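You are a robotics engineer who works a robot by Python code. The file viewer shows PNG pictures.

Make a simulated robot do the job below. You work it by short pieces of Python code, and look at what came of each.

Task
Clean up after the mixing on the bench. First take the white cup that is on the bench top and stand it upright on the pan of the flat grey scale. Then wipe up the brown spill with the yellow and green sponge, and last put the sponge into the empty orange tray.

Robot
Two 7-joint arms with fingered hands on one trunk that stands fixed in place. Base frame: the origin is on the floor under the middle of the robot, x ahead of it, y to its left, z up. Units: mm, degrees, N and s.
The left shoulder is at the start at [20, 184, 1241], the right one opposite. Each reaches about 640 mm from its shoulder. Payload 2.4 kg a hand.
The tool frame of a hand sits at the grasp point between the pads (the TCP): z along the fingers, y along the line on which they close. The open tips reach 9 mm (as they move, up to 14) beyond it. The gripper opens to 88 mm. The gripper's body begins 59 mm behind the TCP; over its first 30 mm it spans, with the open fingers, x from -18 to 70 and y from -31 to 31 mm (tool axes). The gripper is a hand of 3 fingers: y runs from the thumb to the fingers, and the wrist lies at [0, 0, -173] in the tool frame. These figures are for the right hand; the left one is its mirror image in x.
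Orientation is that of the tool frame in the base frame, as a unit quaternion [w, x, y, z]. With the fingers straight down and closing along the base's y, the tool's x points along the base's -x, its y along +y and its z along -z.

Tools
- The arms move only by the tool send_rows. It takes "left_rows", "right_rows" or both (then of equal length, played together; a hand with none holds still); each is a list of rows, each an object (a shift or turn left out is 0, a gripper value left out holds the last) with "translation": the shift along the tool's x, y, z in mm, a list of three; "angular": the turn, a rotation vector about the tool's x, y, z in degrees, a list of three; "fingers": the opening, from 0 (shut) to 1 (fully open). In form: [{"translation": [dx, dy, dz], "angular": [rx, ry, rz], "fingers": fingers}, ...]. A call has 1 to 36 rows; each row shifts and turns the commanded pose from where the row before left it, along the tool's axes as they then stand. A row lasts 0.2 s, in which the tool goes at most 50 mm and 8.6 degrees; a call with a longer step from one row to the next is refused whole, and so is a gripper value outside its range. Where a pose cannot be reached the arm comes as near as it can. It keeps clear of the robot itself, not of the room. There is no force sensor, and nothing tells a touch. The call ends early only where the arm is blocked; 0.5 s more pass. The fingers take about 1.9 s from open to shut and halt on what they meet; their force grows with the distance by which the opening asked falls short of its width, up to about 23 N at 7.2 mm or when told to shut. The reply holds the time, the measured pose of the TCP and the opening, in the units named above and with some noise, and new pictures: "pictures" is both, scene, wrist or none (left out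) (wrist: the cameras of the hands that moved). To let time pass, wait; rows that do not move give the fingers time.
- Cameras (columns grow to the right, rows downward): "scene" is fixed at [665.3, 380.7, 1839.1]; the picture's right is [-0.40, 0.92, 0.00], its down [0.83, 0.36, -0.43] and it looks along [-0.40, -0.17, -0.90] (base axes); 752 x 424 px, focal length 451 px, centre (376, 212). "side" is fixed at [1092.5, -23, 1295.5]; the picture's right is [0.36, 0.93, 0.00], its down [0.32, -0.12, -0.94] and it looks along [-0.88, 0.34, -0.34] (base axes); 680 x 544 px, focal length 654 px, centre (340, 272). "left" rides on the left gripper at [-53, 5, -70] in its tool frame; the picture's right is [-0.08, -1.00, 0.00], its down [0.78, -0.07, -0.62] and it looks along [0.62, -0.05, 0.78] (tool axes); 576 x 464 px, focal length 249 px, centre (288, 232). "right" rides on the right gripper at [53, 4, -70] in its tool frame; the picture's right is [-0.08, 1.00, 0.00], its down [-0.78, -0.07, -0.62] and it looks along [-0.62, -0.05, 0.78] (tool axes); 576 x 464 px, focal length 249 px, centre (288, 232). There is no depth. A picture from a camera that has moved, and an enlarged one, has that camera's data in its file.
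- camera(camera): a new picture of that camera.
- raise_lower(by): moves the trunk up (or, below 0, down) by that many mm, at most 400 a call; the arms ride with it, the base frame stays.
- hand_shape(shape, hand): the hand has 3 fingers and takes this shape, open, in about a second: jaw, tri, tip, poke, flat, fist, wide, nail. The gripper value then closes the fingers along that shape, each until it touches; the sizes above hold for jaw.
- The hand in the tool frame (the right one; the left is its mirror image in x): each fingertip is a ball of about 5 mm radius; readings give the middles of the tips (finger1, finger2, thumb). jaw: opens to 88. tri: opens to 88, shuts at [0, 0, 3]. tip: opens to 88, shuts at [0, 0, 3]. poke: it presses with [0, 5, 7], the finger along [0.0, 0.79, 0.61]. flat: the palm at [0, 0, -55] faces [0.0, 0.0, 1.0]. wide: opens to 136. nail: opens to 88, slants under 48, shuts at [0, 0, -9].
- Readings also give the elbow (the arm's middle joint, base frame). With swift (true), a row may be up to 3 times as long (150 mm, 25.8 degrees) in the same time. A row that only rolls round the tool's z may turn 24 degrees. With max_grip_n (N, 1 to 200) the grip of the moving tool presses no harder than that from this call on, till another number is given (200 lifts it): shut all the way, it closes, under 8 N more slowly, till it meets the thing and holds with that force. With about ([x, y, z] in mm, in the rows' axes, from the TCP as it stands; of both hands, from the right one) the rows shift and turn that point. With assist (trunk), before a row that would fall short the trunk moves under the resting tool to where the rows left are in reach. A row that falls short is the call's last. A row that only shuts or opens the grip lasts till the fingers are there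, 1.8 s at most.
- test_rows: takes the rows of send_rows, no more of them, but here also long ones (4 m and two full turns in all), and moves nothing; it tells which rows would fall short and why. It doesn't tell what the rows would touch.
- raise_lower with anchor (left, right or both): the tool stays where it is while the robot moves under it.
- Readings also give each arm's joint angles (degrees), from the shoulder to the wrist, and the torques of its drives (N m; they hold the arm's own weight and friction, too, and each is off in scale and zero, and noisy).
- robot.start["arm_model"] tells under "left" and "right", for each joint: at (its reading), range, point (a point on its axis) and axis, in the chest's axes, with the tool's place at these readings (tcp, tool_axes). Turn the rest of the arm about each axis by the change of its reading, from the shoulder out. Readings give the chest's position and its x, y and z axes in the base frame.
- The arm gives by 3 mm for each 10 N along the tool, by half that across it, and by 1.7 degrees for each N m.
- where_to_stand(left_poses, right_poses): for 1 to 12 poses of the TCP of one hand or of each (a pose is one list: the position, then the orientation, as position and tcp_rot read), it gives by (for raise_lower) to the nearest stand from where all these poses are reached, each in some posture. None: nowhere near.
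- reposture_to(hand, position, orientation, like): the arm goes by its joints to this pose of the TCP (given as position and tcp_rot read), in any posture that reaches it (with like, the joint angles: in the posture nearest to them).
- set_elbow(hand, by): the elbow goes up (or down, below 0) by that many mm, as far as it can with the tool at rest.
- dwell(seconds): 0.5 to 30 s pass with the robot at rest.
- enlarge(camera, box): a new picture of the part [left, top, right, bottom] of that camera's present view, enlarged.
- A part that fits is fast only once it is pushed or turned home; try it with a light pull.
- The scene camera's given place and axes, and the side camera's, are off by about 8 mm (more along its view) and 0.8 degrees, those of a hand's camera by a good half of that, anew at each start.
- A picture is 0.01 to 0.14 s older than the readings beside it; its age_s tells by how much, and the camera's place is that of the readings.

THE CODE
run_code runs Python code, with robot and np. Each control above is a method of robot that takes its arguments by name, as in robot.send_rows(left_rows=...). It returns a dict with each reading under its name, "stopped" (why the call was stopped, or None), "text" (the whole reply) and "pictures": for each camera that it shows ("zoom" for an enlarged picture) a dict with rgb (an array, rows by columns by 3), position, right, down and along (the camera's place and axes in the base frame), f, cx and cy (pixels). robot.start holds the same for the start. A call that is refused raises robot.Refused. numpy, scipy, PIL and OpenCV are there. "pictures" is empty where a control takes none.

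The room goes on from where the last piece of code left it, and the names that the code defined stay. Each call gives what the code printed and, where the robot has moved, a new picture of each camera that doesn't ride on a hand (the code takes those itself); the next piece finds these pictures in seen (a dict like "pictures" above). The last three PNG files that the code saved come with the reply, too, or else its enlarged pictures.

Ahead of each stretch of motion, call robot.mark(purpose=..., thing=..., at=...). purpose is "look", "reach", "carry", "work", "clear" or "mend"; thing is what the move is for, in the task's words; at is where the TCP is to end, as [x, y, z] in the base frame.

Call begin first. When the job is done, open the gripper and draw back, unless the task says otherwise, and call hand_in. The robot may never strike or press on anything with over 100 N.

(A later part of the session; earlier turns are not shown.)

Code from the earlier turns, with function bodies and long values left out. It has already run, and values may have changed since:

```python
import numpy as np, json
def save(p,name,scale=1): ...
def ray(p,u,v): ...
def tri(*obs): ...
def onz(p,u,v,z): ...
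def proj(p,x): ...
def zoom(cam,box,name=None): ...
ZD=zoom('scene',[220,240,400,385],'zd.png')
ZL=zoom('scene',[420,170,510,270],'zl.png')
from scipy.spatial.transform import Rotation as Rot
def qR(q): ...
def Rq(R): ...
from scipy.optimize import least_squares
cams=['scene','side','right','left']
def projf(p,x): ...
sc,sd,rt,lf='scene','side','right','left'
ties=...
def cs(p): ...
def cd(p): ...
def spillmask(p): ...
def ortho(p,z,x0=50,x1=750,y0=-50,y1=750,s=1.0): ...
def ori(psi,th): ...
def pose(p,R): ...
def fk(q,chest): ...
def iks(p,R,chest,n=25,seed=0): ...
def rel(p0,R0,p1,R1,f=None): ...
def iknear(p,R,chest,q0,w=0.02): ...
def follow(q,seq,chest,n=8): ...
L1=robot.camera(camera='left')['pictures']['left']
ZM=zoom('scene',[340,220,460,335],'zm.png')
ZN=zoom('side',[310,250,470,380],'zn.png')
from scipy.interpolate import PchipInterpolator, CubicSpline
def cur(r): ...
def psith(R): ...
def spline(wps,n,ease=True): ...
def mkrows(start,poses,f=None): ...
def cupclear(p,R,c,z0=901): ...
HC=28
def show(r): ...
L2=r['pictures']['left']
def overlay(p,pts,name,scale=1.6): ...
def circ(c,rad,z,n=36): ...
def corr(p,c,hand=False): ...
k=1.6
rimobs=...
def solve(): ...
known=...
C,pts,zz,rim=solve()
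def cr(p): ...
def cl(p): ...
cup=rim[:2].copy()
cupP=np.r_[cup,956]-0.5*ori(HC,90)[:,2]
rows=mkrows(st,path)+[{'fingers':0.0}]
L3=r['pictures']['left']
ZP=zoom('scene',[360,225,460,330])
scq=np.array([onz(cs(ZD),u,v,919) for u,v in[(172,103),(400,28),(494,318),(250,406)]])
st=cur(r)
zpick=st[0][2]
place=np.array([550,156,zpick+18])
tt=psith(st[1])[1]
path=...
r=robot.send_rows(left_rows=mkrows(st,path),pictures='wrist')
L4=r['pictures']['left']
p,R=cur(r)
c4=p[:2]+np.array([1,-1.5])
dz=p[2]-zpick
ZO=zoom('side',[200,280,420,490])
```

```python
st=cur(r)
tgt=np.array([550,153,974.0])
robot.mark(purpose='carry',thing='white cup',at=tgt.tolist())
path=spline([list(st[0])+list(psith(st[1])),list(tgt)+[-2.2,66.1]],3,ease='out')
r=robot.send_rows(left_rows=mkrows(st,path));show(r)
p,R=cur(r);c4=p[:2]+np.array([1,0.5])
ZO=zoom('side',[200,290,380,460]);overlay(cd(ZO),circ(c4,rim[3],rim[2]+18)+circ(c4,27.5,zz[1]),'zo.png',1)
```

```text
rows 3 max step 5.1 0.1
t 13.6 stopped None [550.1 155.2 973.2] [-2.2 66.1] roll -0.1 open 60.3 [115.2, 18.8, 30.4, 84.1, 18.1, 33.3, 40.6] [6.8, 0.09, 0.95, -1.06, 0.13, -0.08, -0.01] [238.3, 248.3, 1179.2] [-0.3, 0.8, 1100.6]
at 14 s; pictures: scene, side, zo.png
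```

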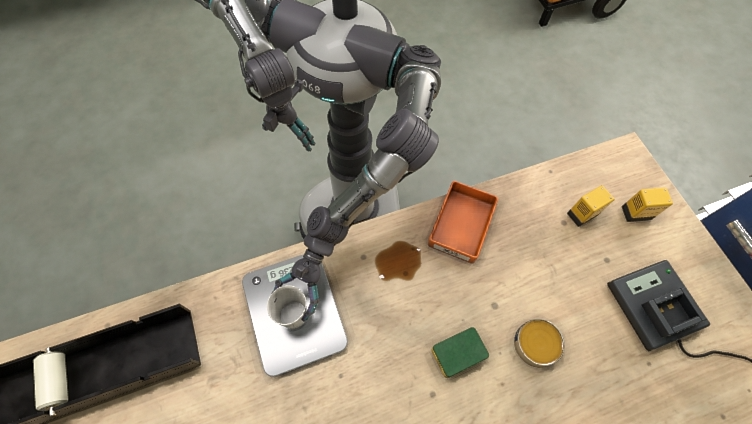

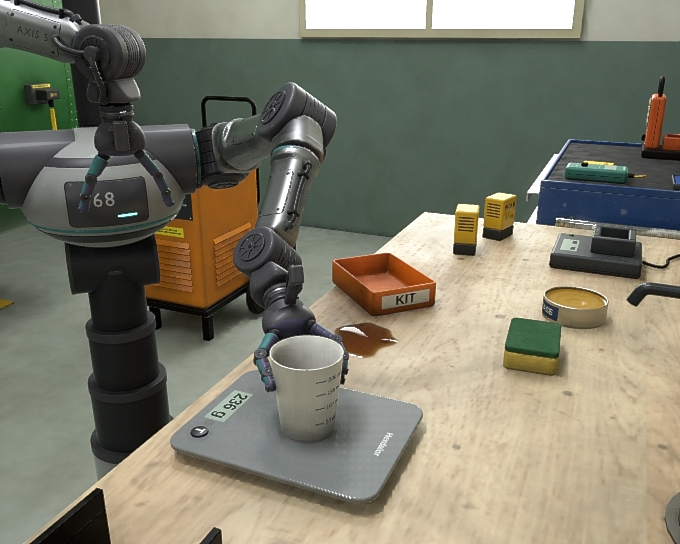

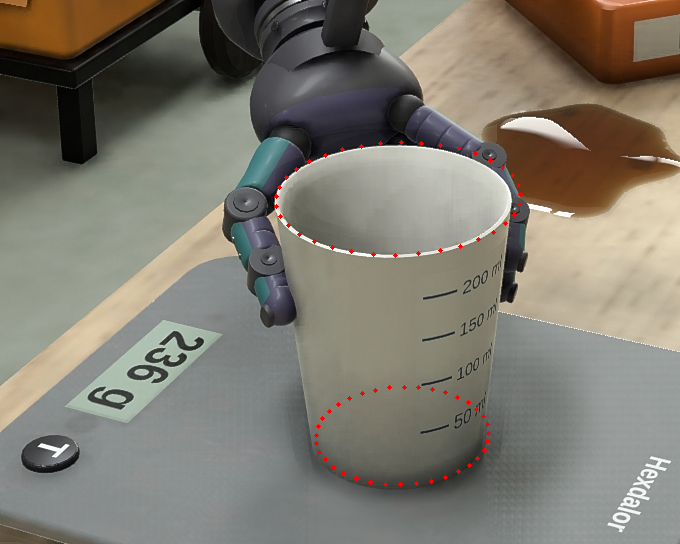

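```python
robot.mark(purpose='clear',thing='white cup',at=[490,160,1010])
r=robot.hand_shape(shape='wide',hand='left');show(r);print(r['left_fingertips'])
ZG=zoom('scene',[410,310,510,390]);ZH=zoom('side',[480,290,590,385])
sp=np.array([tri((cs(ZG),u,v),(cd(ZH),a,b))[0] for (u,v),(a,b) in [((228,189),(165,325)),((452,86),(209,154)),((536,250),(494,190)),((309,360),(478,370))]])
print(sp,sp.mean(0))
overlay(cs(ZG),sp,'zg.png',1);overlay(cl(L3),list(sp)+[[a,b,901] for a,b,c in sp],'l3.png')
ZO=zoom('side',[200,290,380,460],'zo.png')
```

```text
t 14.5 stopped None [549.4 155.2 973.6] [-2.4 65.9] roll -0.2 open 135.5 [115.1, 18.9, 30.4, 84.1, 18.1, 33.3, 40.6] [8.04, -0.01, 1.79, -1.8, -0.14, 0.17, -0.01] [238.3, 248.3, 1179.2] [-0.1, 0.9, 1100.5]
[[-8.6, 68.6, -9.2], [7.8, 70.6, -11.8], [-0.8, -70.9, -13.7]]
[[492.6 430.2 931.1]
 [422.3 491.9 932. ]
 [465.6 539.4 933.3]
 [535.6 478.4 932. ]] [479.025 484.975 932.1  ]
at 14 s; pictures: scene, side, zg.png, l3.png, zo.png
```

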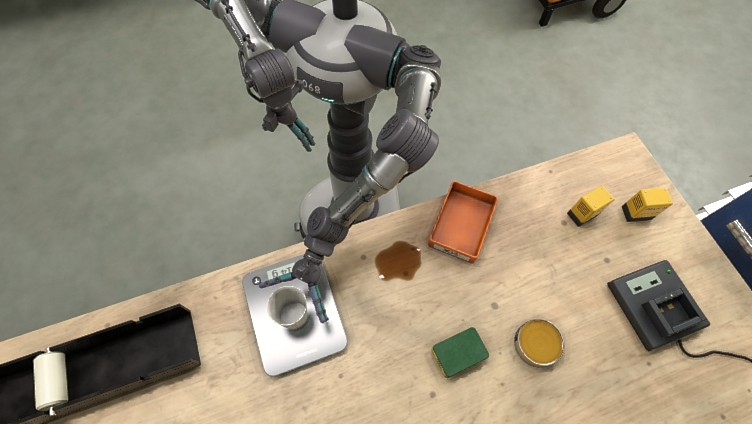

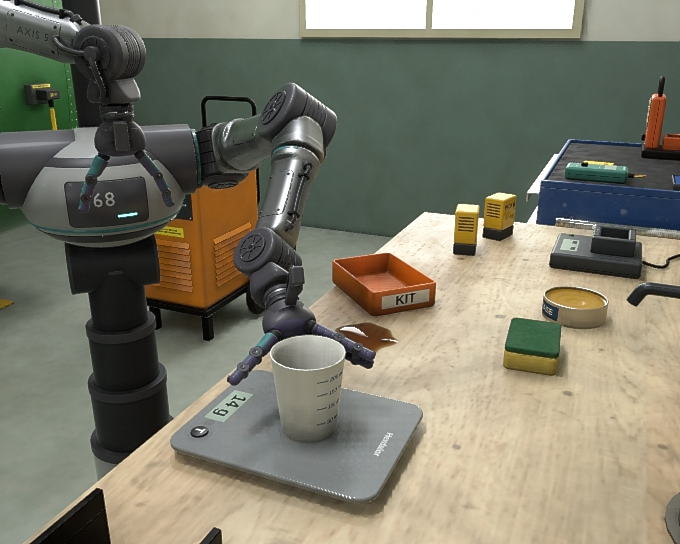

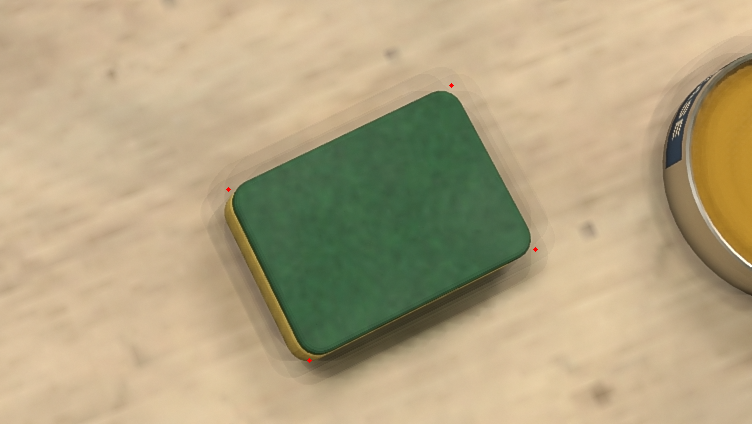

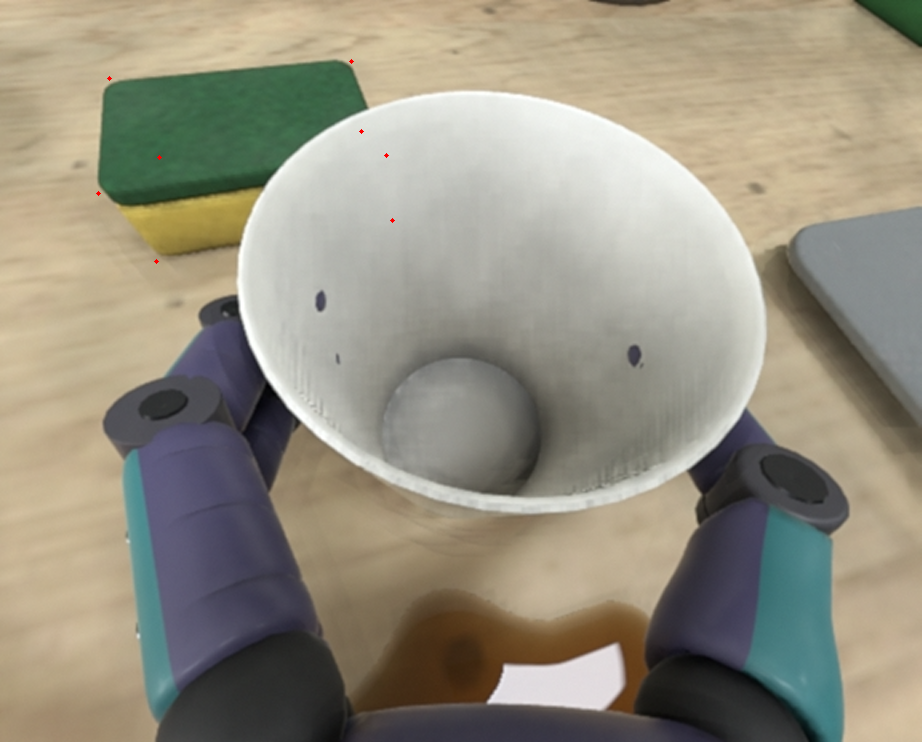

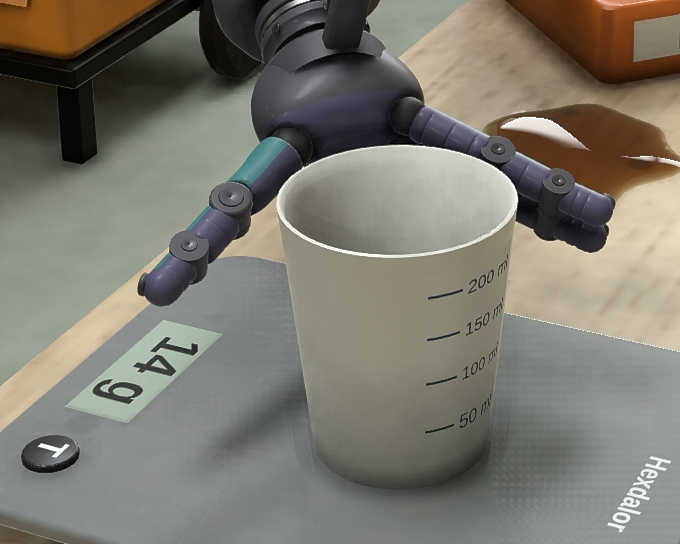

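```python
ZQ=zoom('scene',[235,60,335,160],'zq.png')
ZR=zoom('side',[70,70,190,215],'zr.png')
ZS=zoom('scene',[235,60,335,160])
print(r['right_position'],r['right_tcp_rot'])
```

```text
[275.3, 18.1, 1100.2] [0.001, 0.0, 1.0, 0.001]
at 14 s; pictures: zq.png, zr.png
```

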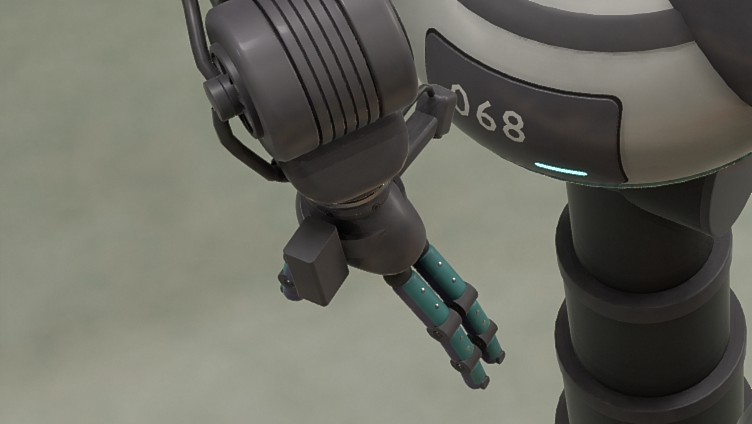

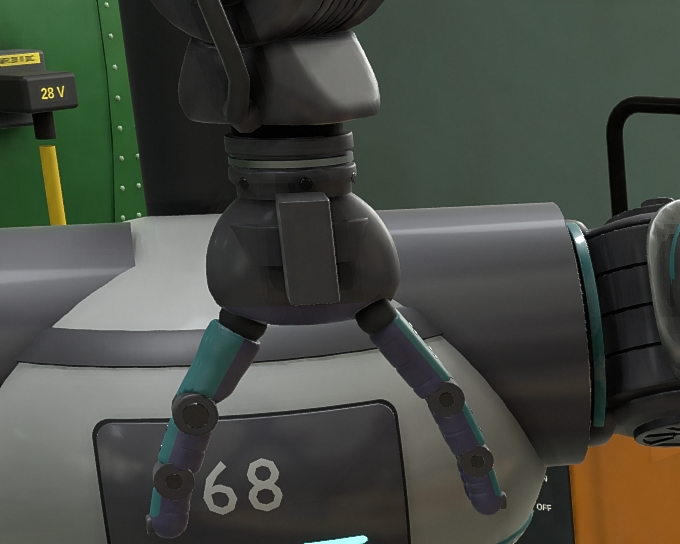

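```python
pr=np.array(r['right_position']);Rr=qR(r['right_tcp_rot'])
for a,b in [((284,251),(279,201)),((312,263),(329,200)),((299,297),(289,304)),((326,306),(339,302))]:
    x,e=tri((cs(ZQ),*a),(cd(ZR),*b));print((Rr.T@(x-pr)).round(1),e)
for t in r['right_fingertips']:
    x=pr+Rr@np.array(t);print(proj(cs(ZQ),x),proj(cd(ZR),x))
for n in('t1','t2','t3','t4'):print(pts[n].round(1))
# inner rim and floor corners of tray
print([onz(cs(ZL),u,v,940.3) for u,v in[(326,51),(510,118),(425,367),(232,292)]])
print([onz(cs(ZL),u,v,904) for u,v in[(321,88),(496,150)]])
```

```text
[-40.7  -6.8 -99.3] [0.1, 0.1]
[-41.1   7.  -99.3] [0.4, 0.4]
[-41.3  -7.1 -68.9] [0.5, 0.5]
[-40.8   6.5 -69. ] [0.4, 0.4]
[492.  352.7] [481.1 489. ]
[476.2 379.1] [488.4 499.6]
[295.9 289. ] [167.1 518.7]
[136.7 338.4 940.3]
[133.6 443.  940.2]
[287.6 448.7 940.3]
[291.  342.8 940.4]
[array([139.4, 339.1, 940.3]), array([135.8, 441.2, 940.3]), array([286. , 446.9, 940.3]), array([289.5, 345.2, 940.3])]
[array([141. , 343.1, 904. ]), array([136.2, 443. , 904. ])]
at 14 s; pictures: none, as the robot has not moved
```

```python
TH=41;HS=48.6
spc=sp.mean(0)[:2]
Rs=ori(HS,TH);spP=np.r_[spc,921]-1.0*ori(HS,90)[:,2];pre=spP-52*Rs[:,2]
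st=cur(r)
path1=spline([list(st[0])+list(psith(st[1])),[492,160,1004,-1,64]],3,ease='in')
path2=spline([[492,160,1004,-1,64],[458,225,1022,12,57],[445,370,1008,38,45],list(pre)+[HS,TH]],11,ease='out')
rows1=mkrows(st,path1);rows2=mkrows(path1[-1],path2,f=np.r_[1,1,1,np.linspace(1,.87,8)])
later=[(spP,Rs),(spP+[-10,-10,30],Rs),(np.array([364,372,940.]),ori(90,TH)),(np.array([364,372,917.]),ori(90,TH)),(np.array([364,260,917.]),ori(90,TH)),(np.array([346,260,917.]),ori(90,TH)),(np.array([346,310,917.]),ori(90,TH)),(np.array([340,340,985.]),ori(90,TH)),(np.array([212,394,985.]),ori(92,TH)),(np.array([212,394,924.]),ori(92,TH))]
tr=robot.test_rows(left_rows=rows1+rows2+mkrows(path2[-1],later));print(tr['text'])
FW=np.array([[x,sg*y,z] for x,sg in((8,1),(-8,1),(0,-1)) for y,z in np.linspace([22,-60],[72,-10],8)])
def clr(p,R):
    X=p+FW@R.T;rr=np.linalg.norm(X[:,:2]-[550,156],axis=1);h=X[:,2]-919
    return round(float((np.hypot(np.maximum(rr-(27.5+9.7*np.clip(h,0,84)/84),0),np.maximum(h-85,0))-7).min()),1)
print([clr(*a) for a in [st]+path1+path2])
if 'every row' in tr['text']:
    robot.mark(purpose='clear',thing='white cup',at=[492,160,1004])
    r=robot.send_rows(left_rows=rows1)
    robot.mark(purpose='reach',thing='yellow and green sponge',at=spP.round(1).tolist())
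    r=robot.send_rows(left_rows=rows2,pictures='wrist');show(r);print(pre,r['left_fingertips'])
    L5=r['pictures']['left'];overlay(cl(L5),list(sp)+[[a,b,901] for a,b,c in sp],'l5.png')
```

```text
rows 3 max step 29.3 1.1
rows 11 max step 41.3 7.7
rows 10 max step 146.5 41.4
every row is in reach
left fingertips at the last pose, as now bent (base frame): [[142.0, 390.0, 935.0], [141.0, 376.0, 926.0], [282.0, 386.0, 933.0]]
[9.0, 17.1, 33.4, 52.2, 47.3, 46.3, 49.7, 65.4, 89.3, 115.8, 141.1, 164.5, 185.3, 202.0, 213.9]
t 18.3 stopped None [454.4 458.6 959.8] [48.9 41.2] roll -0.2 open 117.8 [127.2, 37.5, 5.5, 70.8, 96.9, 32.9, -11.7] [7.15, -2.82, 0.99, -1.88, -0.2, -0.06, 0.03] [188.6, 326.3, 1196.0] [-0.2, 1.0, 1100.6]
[455.80298788 458.63479765 960.24489817] [[-7.9, 64.3, -4.8], [7.7, 62.2, -4.5], [-0.3, -64.1, -6.7]]
at 18 s; pictures: scene, side, l5.png
```

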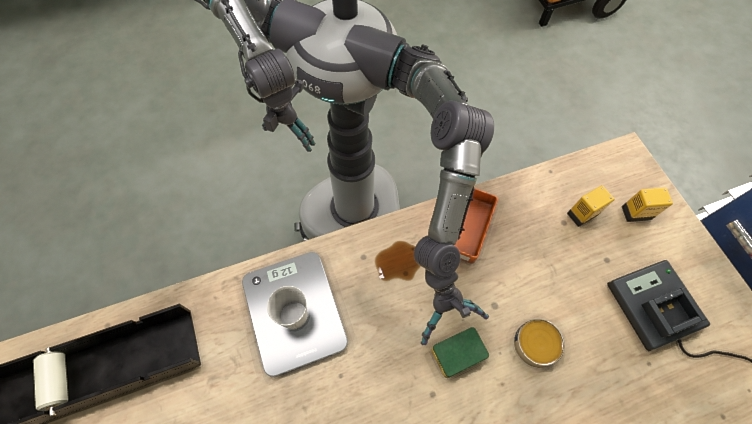

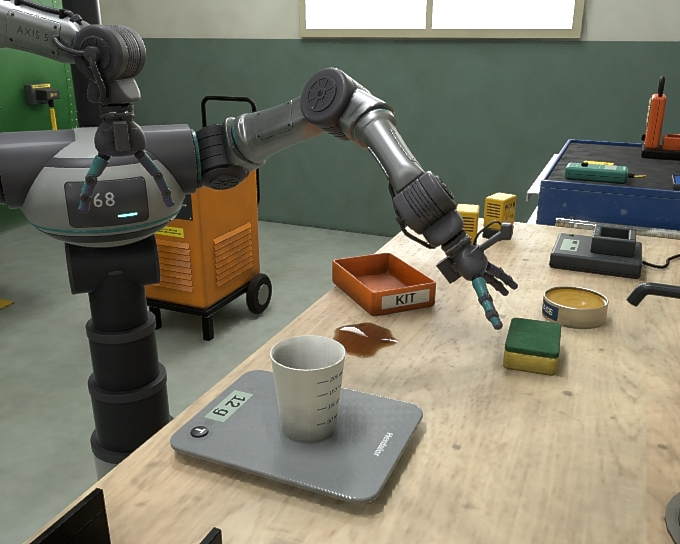

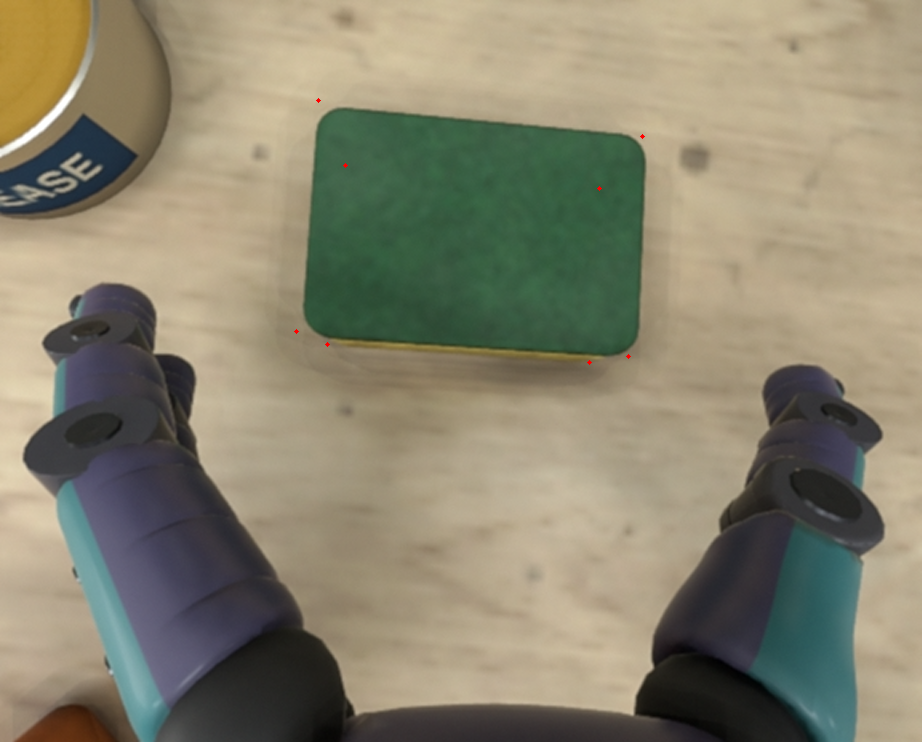

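```python
st=cur(r)
spP=spP+np.array([0.8,-0.7,0])
robot.mark(purpose='reach',thing='yellow and green sponge',at=spP.round(1).tolist())
path=spline([list(st[0])+list(psith(st[1])),list(spP)+[HS,TH]],4,ease='out')
r=robot.send_rows(left_rows=mkrows(st,path)+[{'fingers':0.0}],max_grip_n=14,pictures='wrist');show(r);print(r['left_fingertips'])
L6=r['pictures']['left'];overlay(cl(L6),list(sp)+[[a,b,901] for a,b,c in sp],'l6.png')
ZO=zoom('side',[460,265,600,390],'zo.png');ZP=zoom('scene',[405,290,515,385],'zp.png')
```

```text
rows 4 max step 17.9 0.2
t 20.8 stopped None [481.3 482.6 923.3] [48.5 41.2] roll 0.3 open 93.9 [107.8, 38.4, 17.5, 47.8, 106.6, 32.7, -27.8] [7.22, -1.04, 0.78, -1.77, -0.1, -0.06, 0.01] [212.7, 328.9, 1137.3] [-0.3, 0.8, 1100.6]
[[-8.4, 52.2, 2.2], [8.2, 53.9, 1.1], [0.2, -51.7, 2.4]]
at 21 s; pictures: scene, side, l6.png, zo.png, zp.png
```

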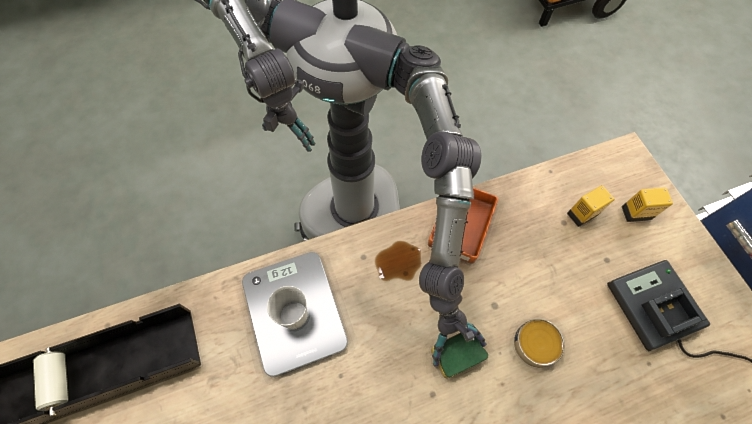

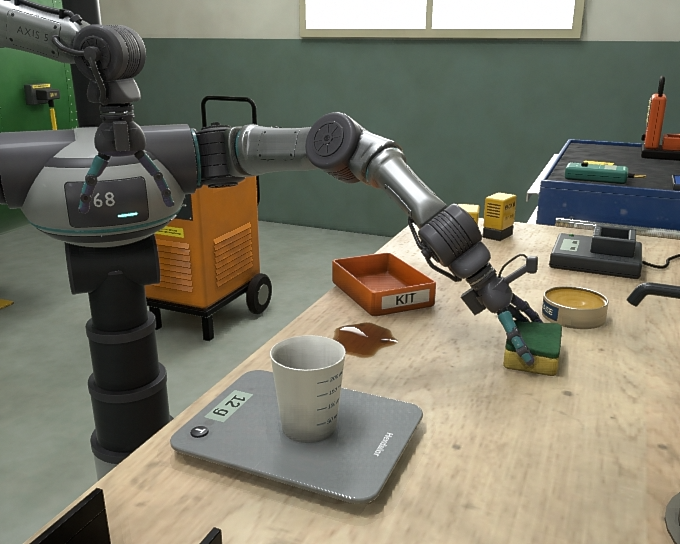

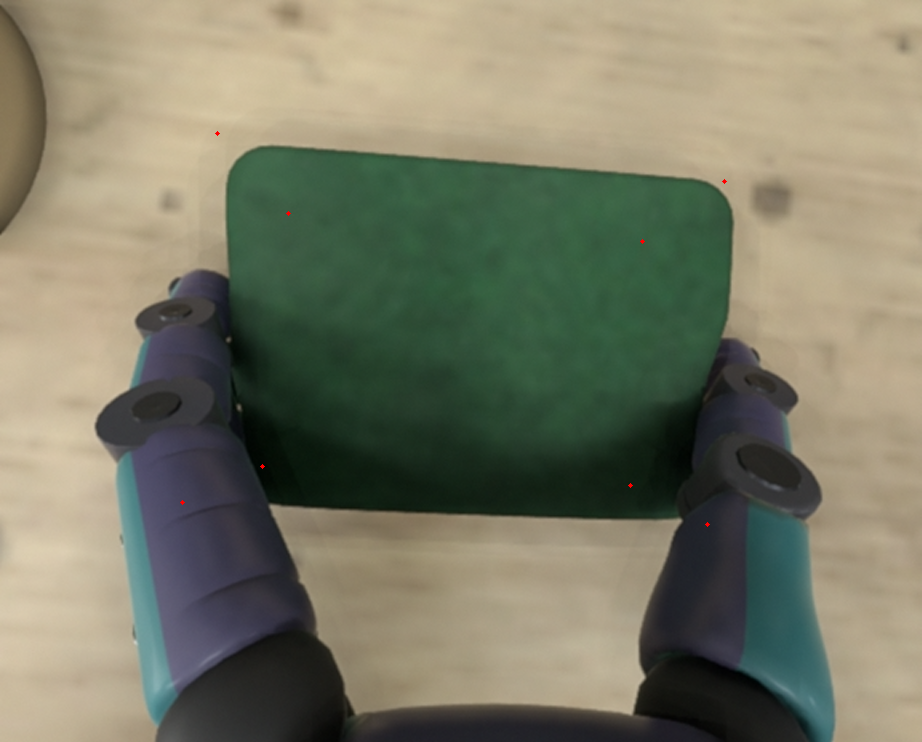

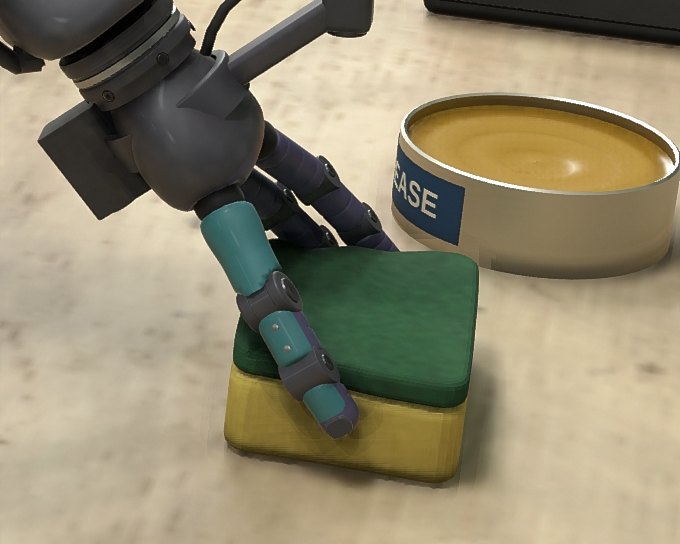

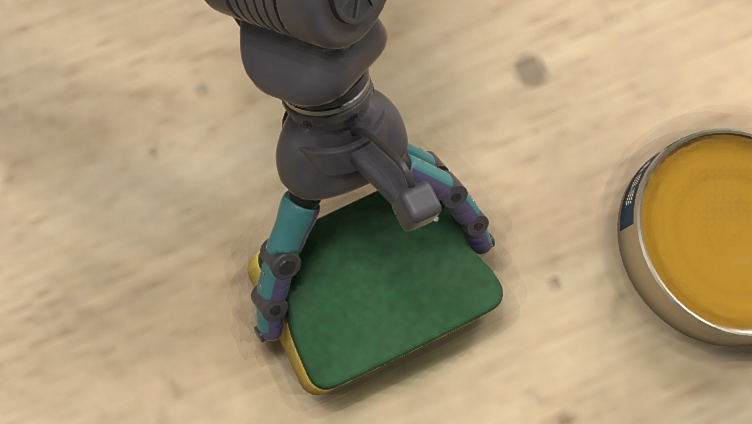

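```python
st=cur(r);zs=st[0][2];Tg=st
spT=(sp-st[0])@st[1]   # sponge top corners in tool frame
spB=(np.c_[sp[:,:2],np.full(4,901.2)]-st[0])@st[1]
print(np.round(spc-st[0][:2],1))
robot.mark(purpose='carry',thing='yellow and green sponge',at=[366,368,936])
path=spline([list(st[0])+list(psith(st[1])),[470,474,946,51,41.2],[415,422,952,72,41.2],[366,368,936,90,41.2]],9)
rows=mkrows(st,path)
print(robot.test_rows(left_rows=rows)['text'])
r=robot.send_rows(left_rows=rows,pictures='wrist');show(r);print(r['left_fingertips'])
def sppts(r):
    p,R=cur(r);return list(p+spT@R.T)+list(p+spB@R.T)
L7=r['pictures']['left'];overlay(cl(L7),sppts(r),'l7.png')
ZO=zoom('side',[315,240,475,380]);overlay(cd(ZO),sppts(r),'zo.png',1)
ZP=zoom('scene',[365,215,485,315]);overlay(cs(ZP),sppts(r),'zp.png',1)
```

```text
[-2.3  2.4]
rows 9 max step 25.3 7.2
every row is in reach
left fingertips at the last pose, as now bent (base frame): [[315.0, 375.0, 939.0], [313.0, 363.0, 928.0], [414.0, 369.0, 933.0]]
t 23.4 stopped None [365.4 368.2 934.4] [90.2 41. ] roll 0.2 open 67.2 [130.0, 17.0, 0.9, 93.6, 107.1, 54.5, 42.4] [6.46, -0.63, 0.57, -2.12, -0.14, 0.13, -0.05] [213.3, 252.1, 1227.2] [-0.1, 1.0, 1100.2]
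[[-7.7, 33.4, 2.7], [7.1, 36.1, 2.2], [0.2, -50.0, 1.0]]
at 23 s; pictures: scene, side, l7.png, zo.png, zp.png
```

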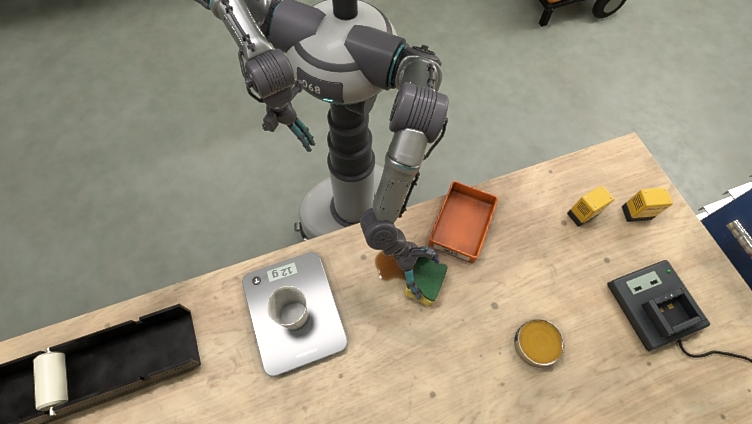

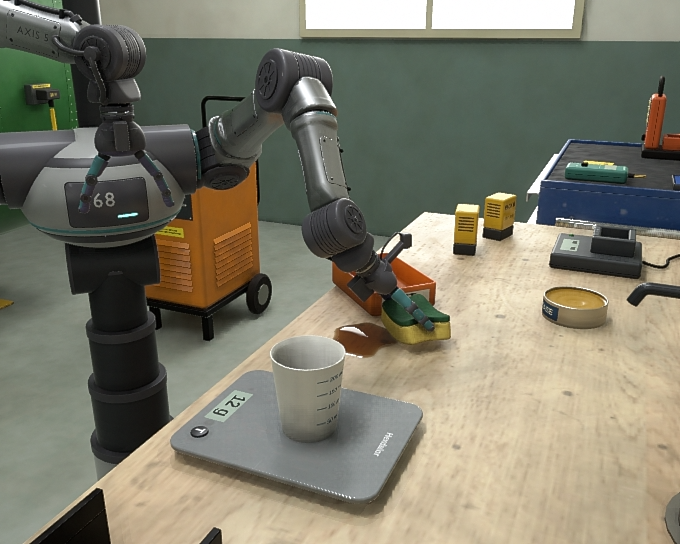

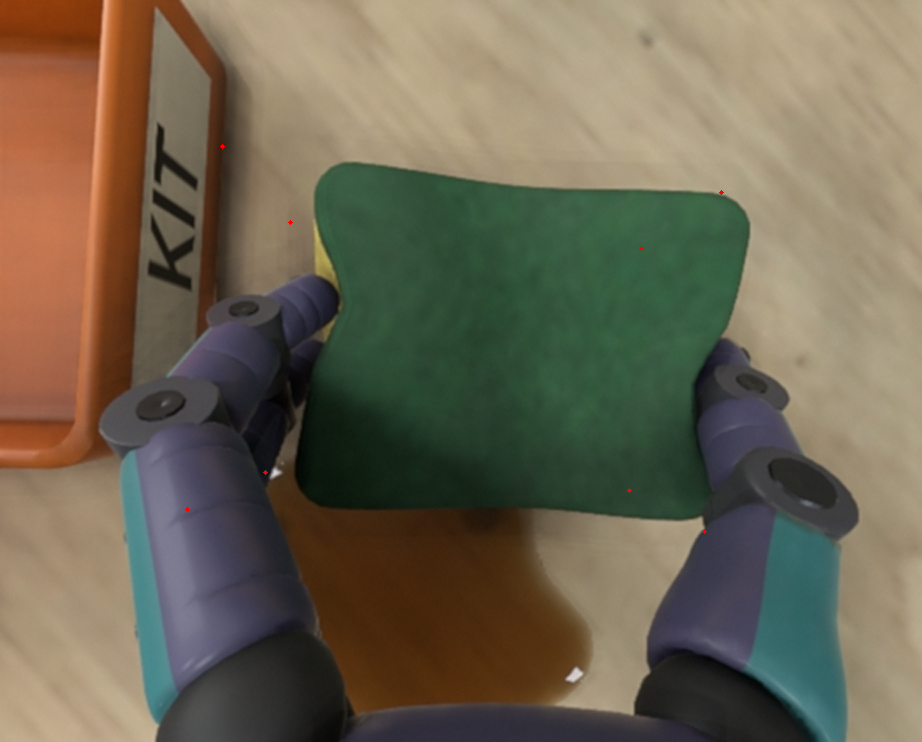

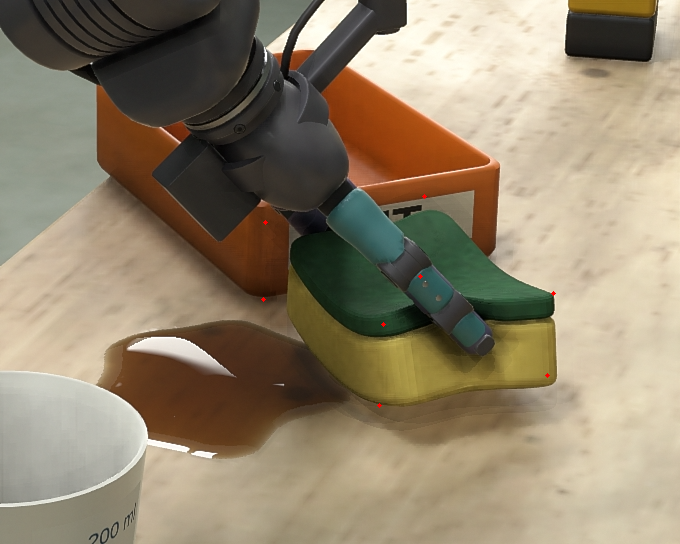

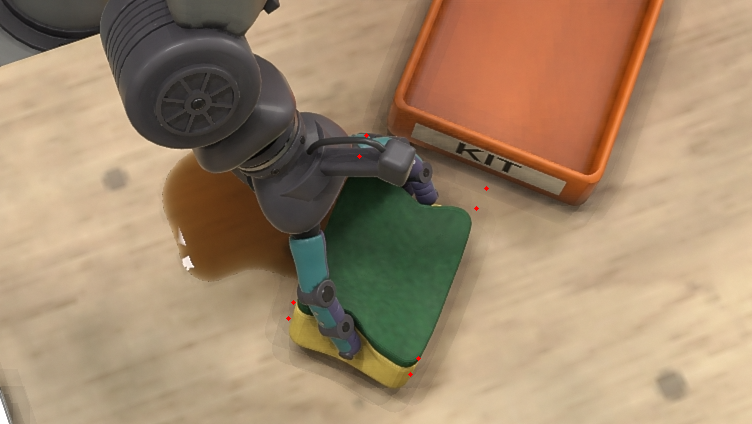

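```python
st=cur(r)
robot.mark(purpose='work',thing='brown spill',at=[362,364,920.5])
path=spline([list(st[0])+list(psith(st[1])),[362,364,920.5,90,41.2]],3,ease='out')
r=robot.send_rows(left_rows=mkrows(st,path),max_grip_n=7,pictures='wrist');show(r);print(r['left_fingertips'])
L7=r['pictures']['left'];overlay(cl(L7),sppts(r),'l7.png')
ZO=zoom('side',[315,240,475,380]);overlay(cd(ZO),sppts(r),'zo.png',1)
ZP=zoom('scene',[365,215,485,315]);overlay(cs(ZP),sppts(r),'zp.png',1)
```

```text
rows 3 max step 6.7 0.2
t 24.5 stopped None [360.8 363.9 921.8] [90.1 41. ] roll -0.3 open 67.2 [128.0, 16.0, 0.7, 94.6, 105.6, 52.7, 46.3] [6.03, -0.62, 0.7, -1.28, 0.11, -0.01, -0.05] [216.5, 247.3, 1222.1] [-0.2, 0.9, 1100.2]
[[-8.5, 36.4, 3.3], [7.7, 34.7, 2.7], [0.2, -51.4, 1.6]]
at 25 s; pictures: scene, side, l7.png, zo.png, zp.png
```

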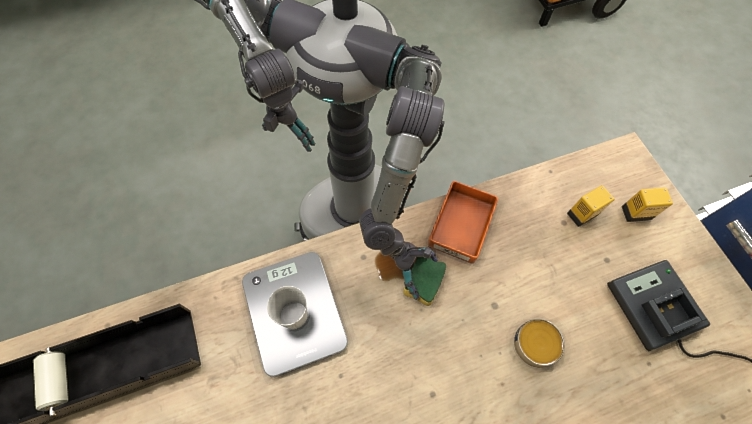

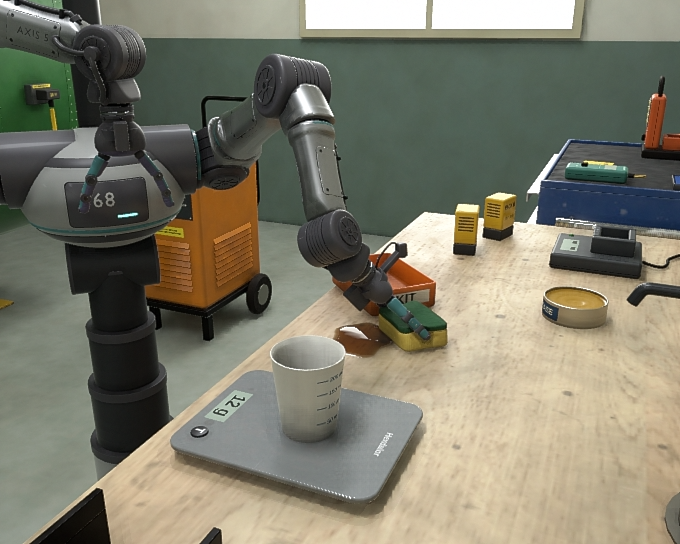

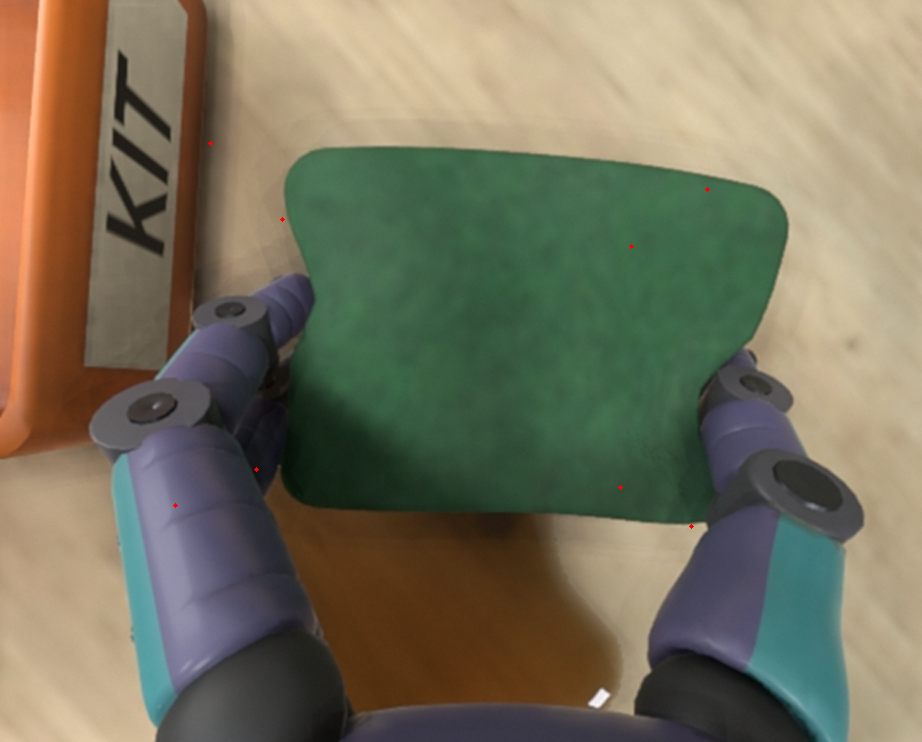

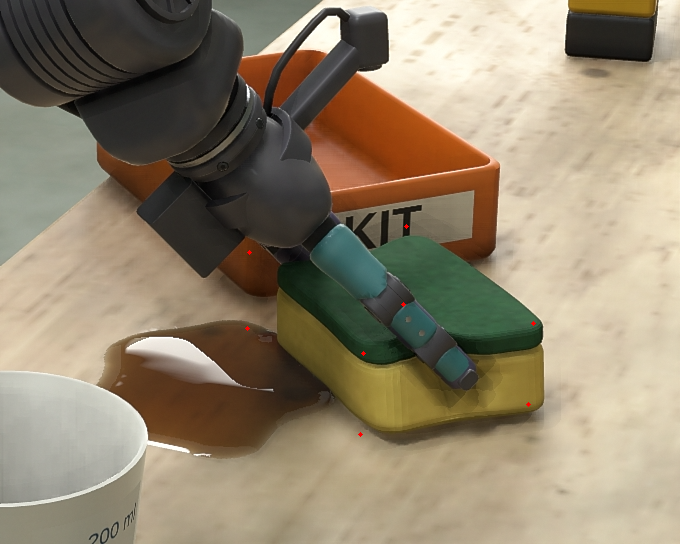

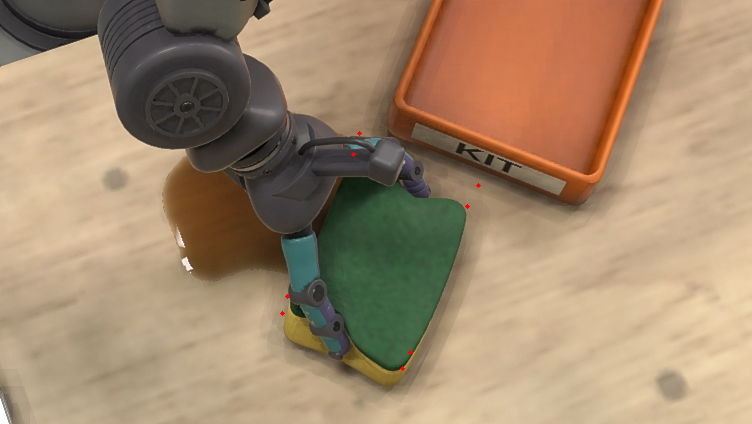

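```python
def wipepath(W,step,psi=90,th=41.2):
    W=np.array(W,float);L=np.r_[0,np.cumsum(np.linalg.norm(np.diff(W,axis=0),axis=1))]
    f=PchipInterpolator(L,W);n=int(np.ceil(L[-1]/step))
    return [(w,ori(psi,th)) for w in f(np.linspace(0,L[-1],n+1)[1:])]
cmd=(np.array([361.5,364,921.8]),ori(90,41.1))
ZW=918.8
path=wipepath([cmd[0],[361,352,ZW],[361,290,ZW],[358,262,ZW],[345,254,ZW],[335,264,ZW],[334,300,ZW],[345,320,ZW],[358,345,ZW],[361,372,ZW]],12)
rows=mkrows(cmd,path)
tr=robot.test_rows(left_rows=rows);print(tr['text'])
if 'every row' in tr['text']:
    robot.mark(purpose='work',thing='brown spill',at=[361,372,ZW])
    r=robot.send_rows(left_rows=rows,pictures='wrist');show(r);print(r['left_fingertips']);cmd=path[-1]
    L7=r['pictures']['left'];overlay(cl(L7),sppts(r),'l7.png')
    ZO=zoom('side',[300,240,475,390]);overlay(cd(ZO),sppts(r),'zo.png',1)
    ZP=zoom('scene',[345,210,485,320]);overlay(cs(ZP),sppts(r),'zp.png',1)
```

```text
rows 21 max step 12.7 0.1
every row is in reach
left fingertips at the last pose, as now bent (base frame): [[324.0, 380.0, 921.0], [325.0, 368.0, 910.0], [411.0, 372.0, 917.0]]
t 29.1 stopped None [361.2 368.5 919.1] [90.1 41. ] roll -0.3 open 44.7 [127.4, 16.6, -0.2, 94.3, 104.9, 51.6, 46.2] [5.3, -0.03, -0.57, -1.47, -0.19, -0.01, -0.01] [218.0, 254.4, 1220.1] [-0.4, 0.5, 1100.7]
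[[-8.3, 24.3, 3.2], [8.3, 24.1, 3.3], [0.4, -34.4, 2.7]]
at 29 s; pictures: scene, side, l7.png, zo.png, zp.png
```

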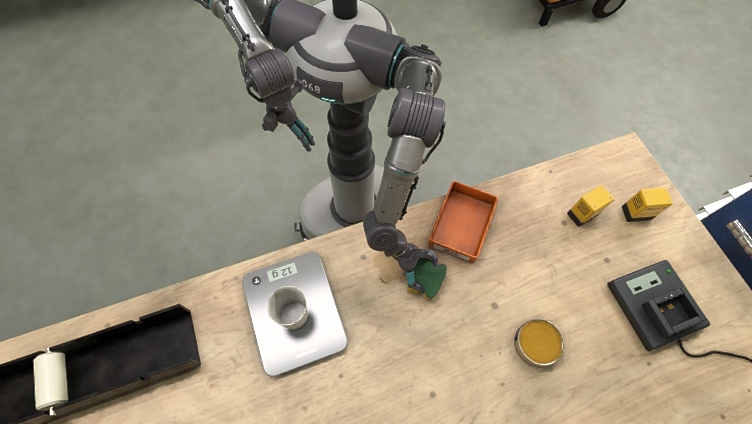

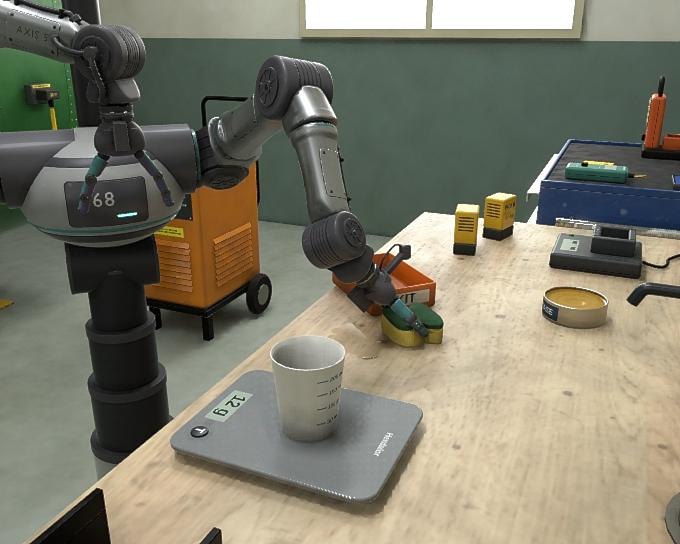

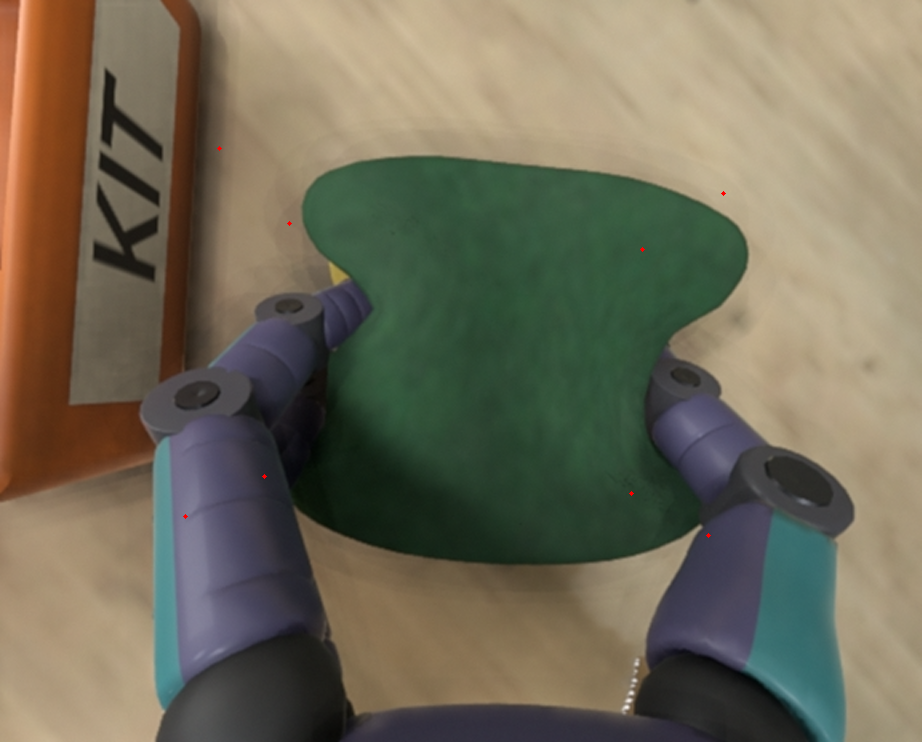

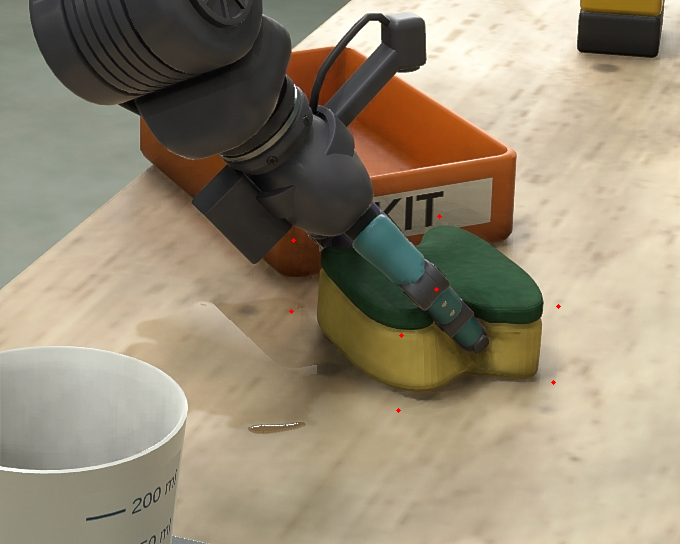

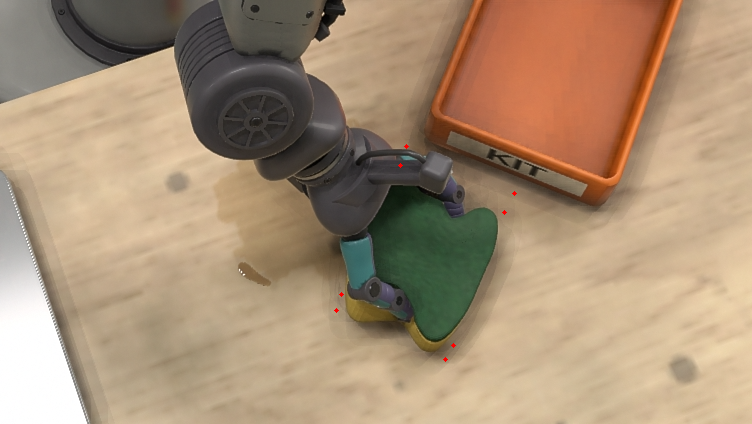

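```python
A=zoom('side',[300,290,420,386]);B=zoom('scene',[350,225,450,300])
save(A,'a.png')
oa=ortho(cd(A),901.2,260,460,190,420,s=3);ob=ortho(cs(B),901.2,260,460,190,420,s=3)
save(np.hstack([oa,ob]),'o.png')
print(onz(cs(ZP),240,266,901.2),onz(cs(ZP),269,283,901.2))
```

```text
[405.5 278.5 901.2] [407.6 297.1 901.2]
at 29 s; pictures: a.png, o.png
```

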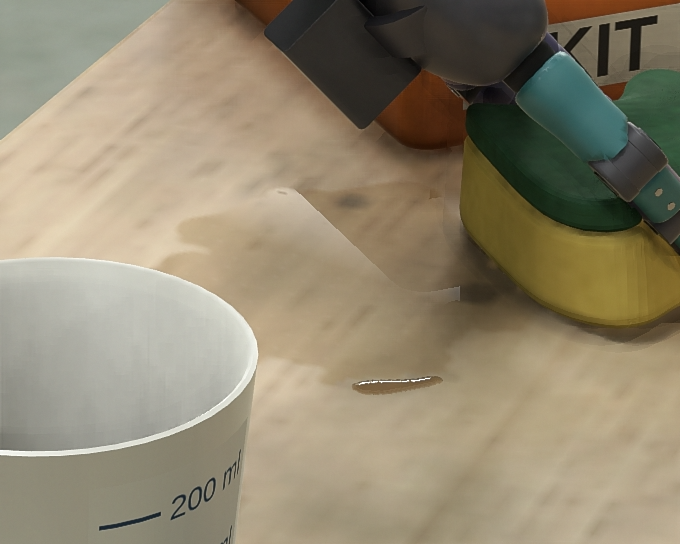

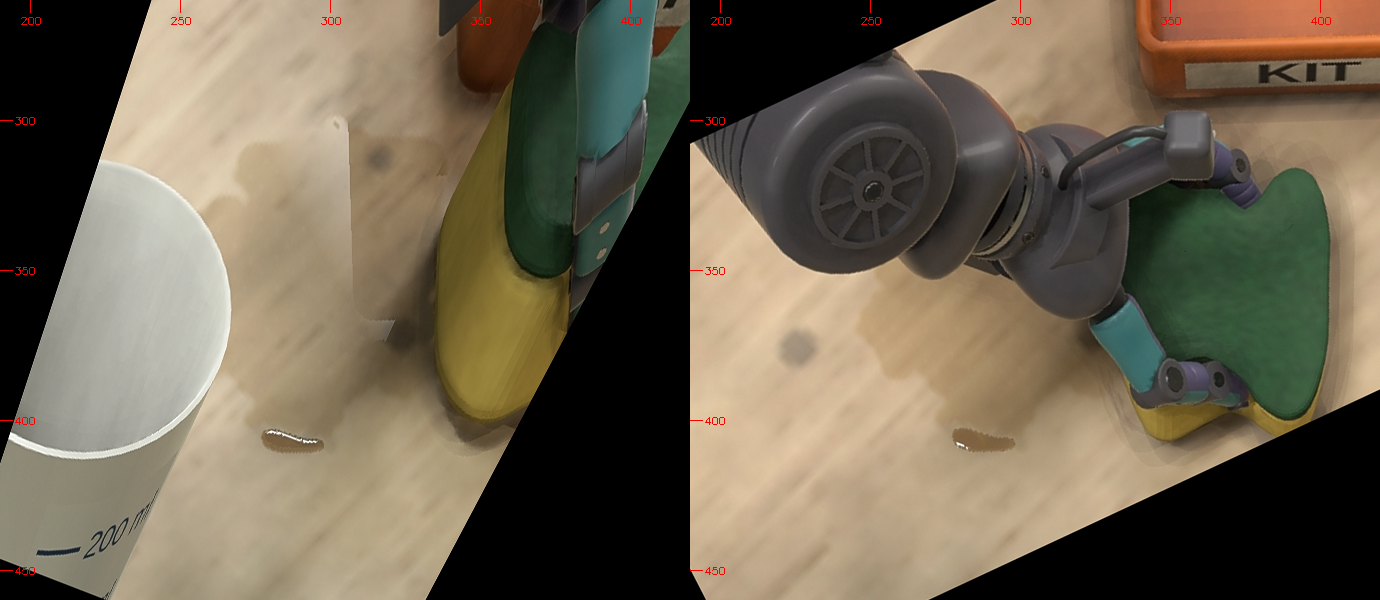

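```python
ZW=918.3
path=wipepath([cmd[0],[366,352,ZW],[379,322,ZW],[382,285,ZW],[374,255,ZW],[350,245,ZW],[331,258,ZW],[328,298,ZW],[342,320,ZW],[356,345,ZW],[361,376,ZW]],12)
f=np.full(len(path),0.5);f[:2]=[0.40,0.46]
rows=mkrows(cmd,path,f=f)
tr=robot.test_rows(left_rows=rows);print(tr['text'])
def lookspill():
    A=zoom('side',[300,290,420,386]);B=zoom('scene',[350,225,450,300])
    save(A,'a.png')
    oa=ortho(cd(A),901.2,260,460,190,420,s=3);ob=ortho(cs(B),901.2,260,460,190,420,s=3)
    save(np.hstack([oa,ob]),'o.png');return A,B
if 'every row' in tr['text']:
    robot.mark(purpose='work',thing='brown spill',at=[361,376,ZW])
    r=robot.send_rows(left_rows=rows,pictures='wrist');show(r);print(r['left_fingertips']);cmd=path[-1]
    L7=r['pictures']['left'];overlay(cl(L7),sppts(r),'l7.png')
    A2,B2=lookspill()
```

```text
rows 25 max step 13.4 0.0
every row is in reach
left fingertips at the last pose, as now bent (base frame): [[336.0, 384.0, 920.0], [336.0, 372.0, 909.0], [394.0, 377.0, 916.0]]
t 34.6 stopped None [360.9 374.9 918.9] [89.9 41.2] roll -0.2 open 68.1 [127.5, 17.1, -0.8, 94.2, 104.7, 51.4, 45.7] [6.1, -0.45, -0.34, -1.33, -0.17, 0.05, 0.04] [217.8, 254.3, 1218.2] [-0.3, 0.4, 1100.4]
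[[-8.3, 38.4, 3.3], [8.0, 40.2, 2.6], [0.4, -36.7, 3.1]]
at 35 s; pictures: scene, side, l7.png, a.png, o.png
```

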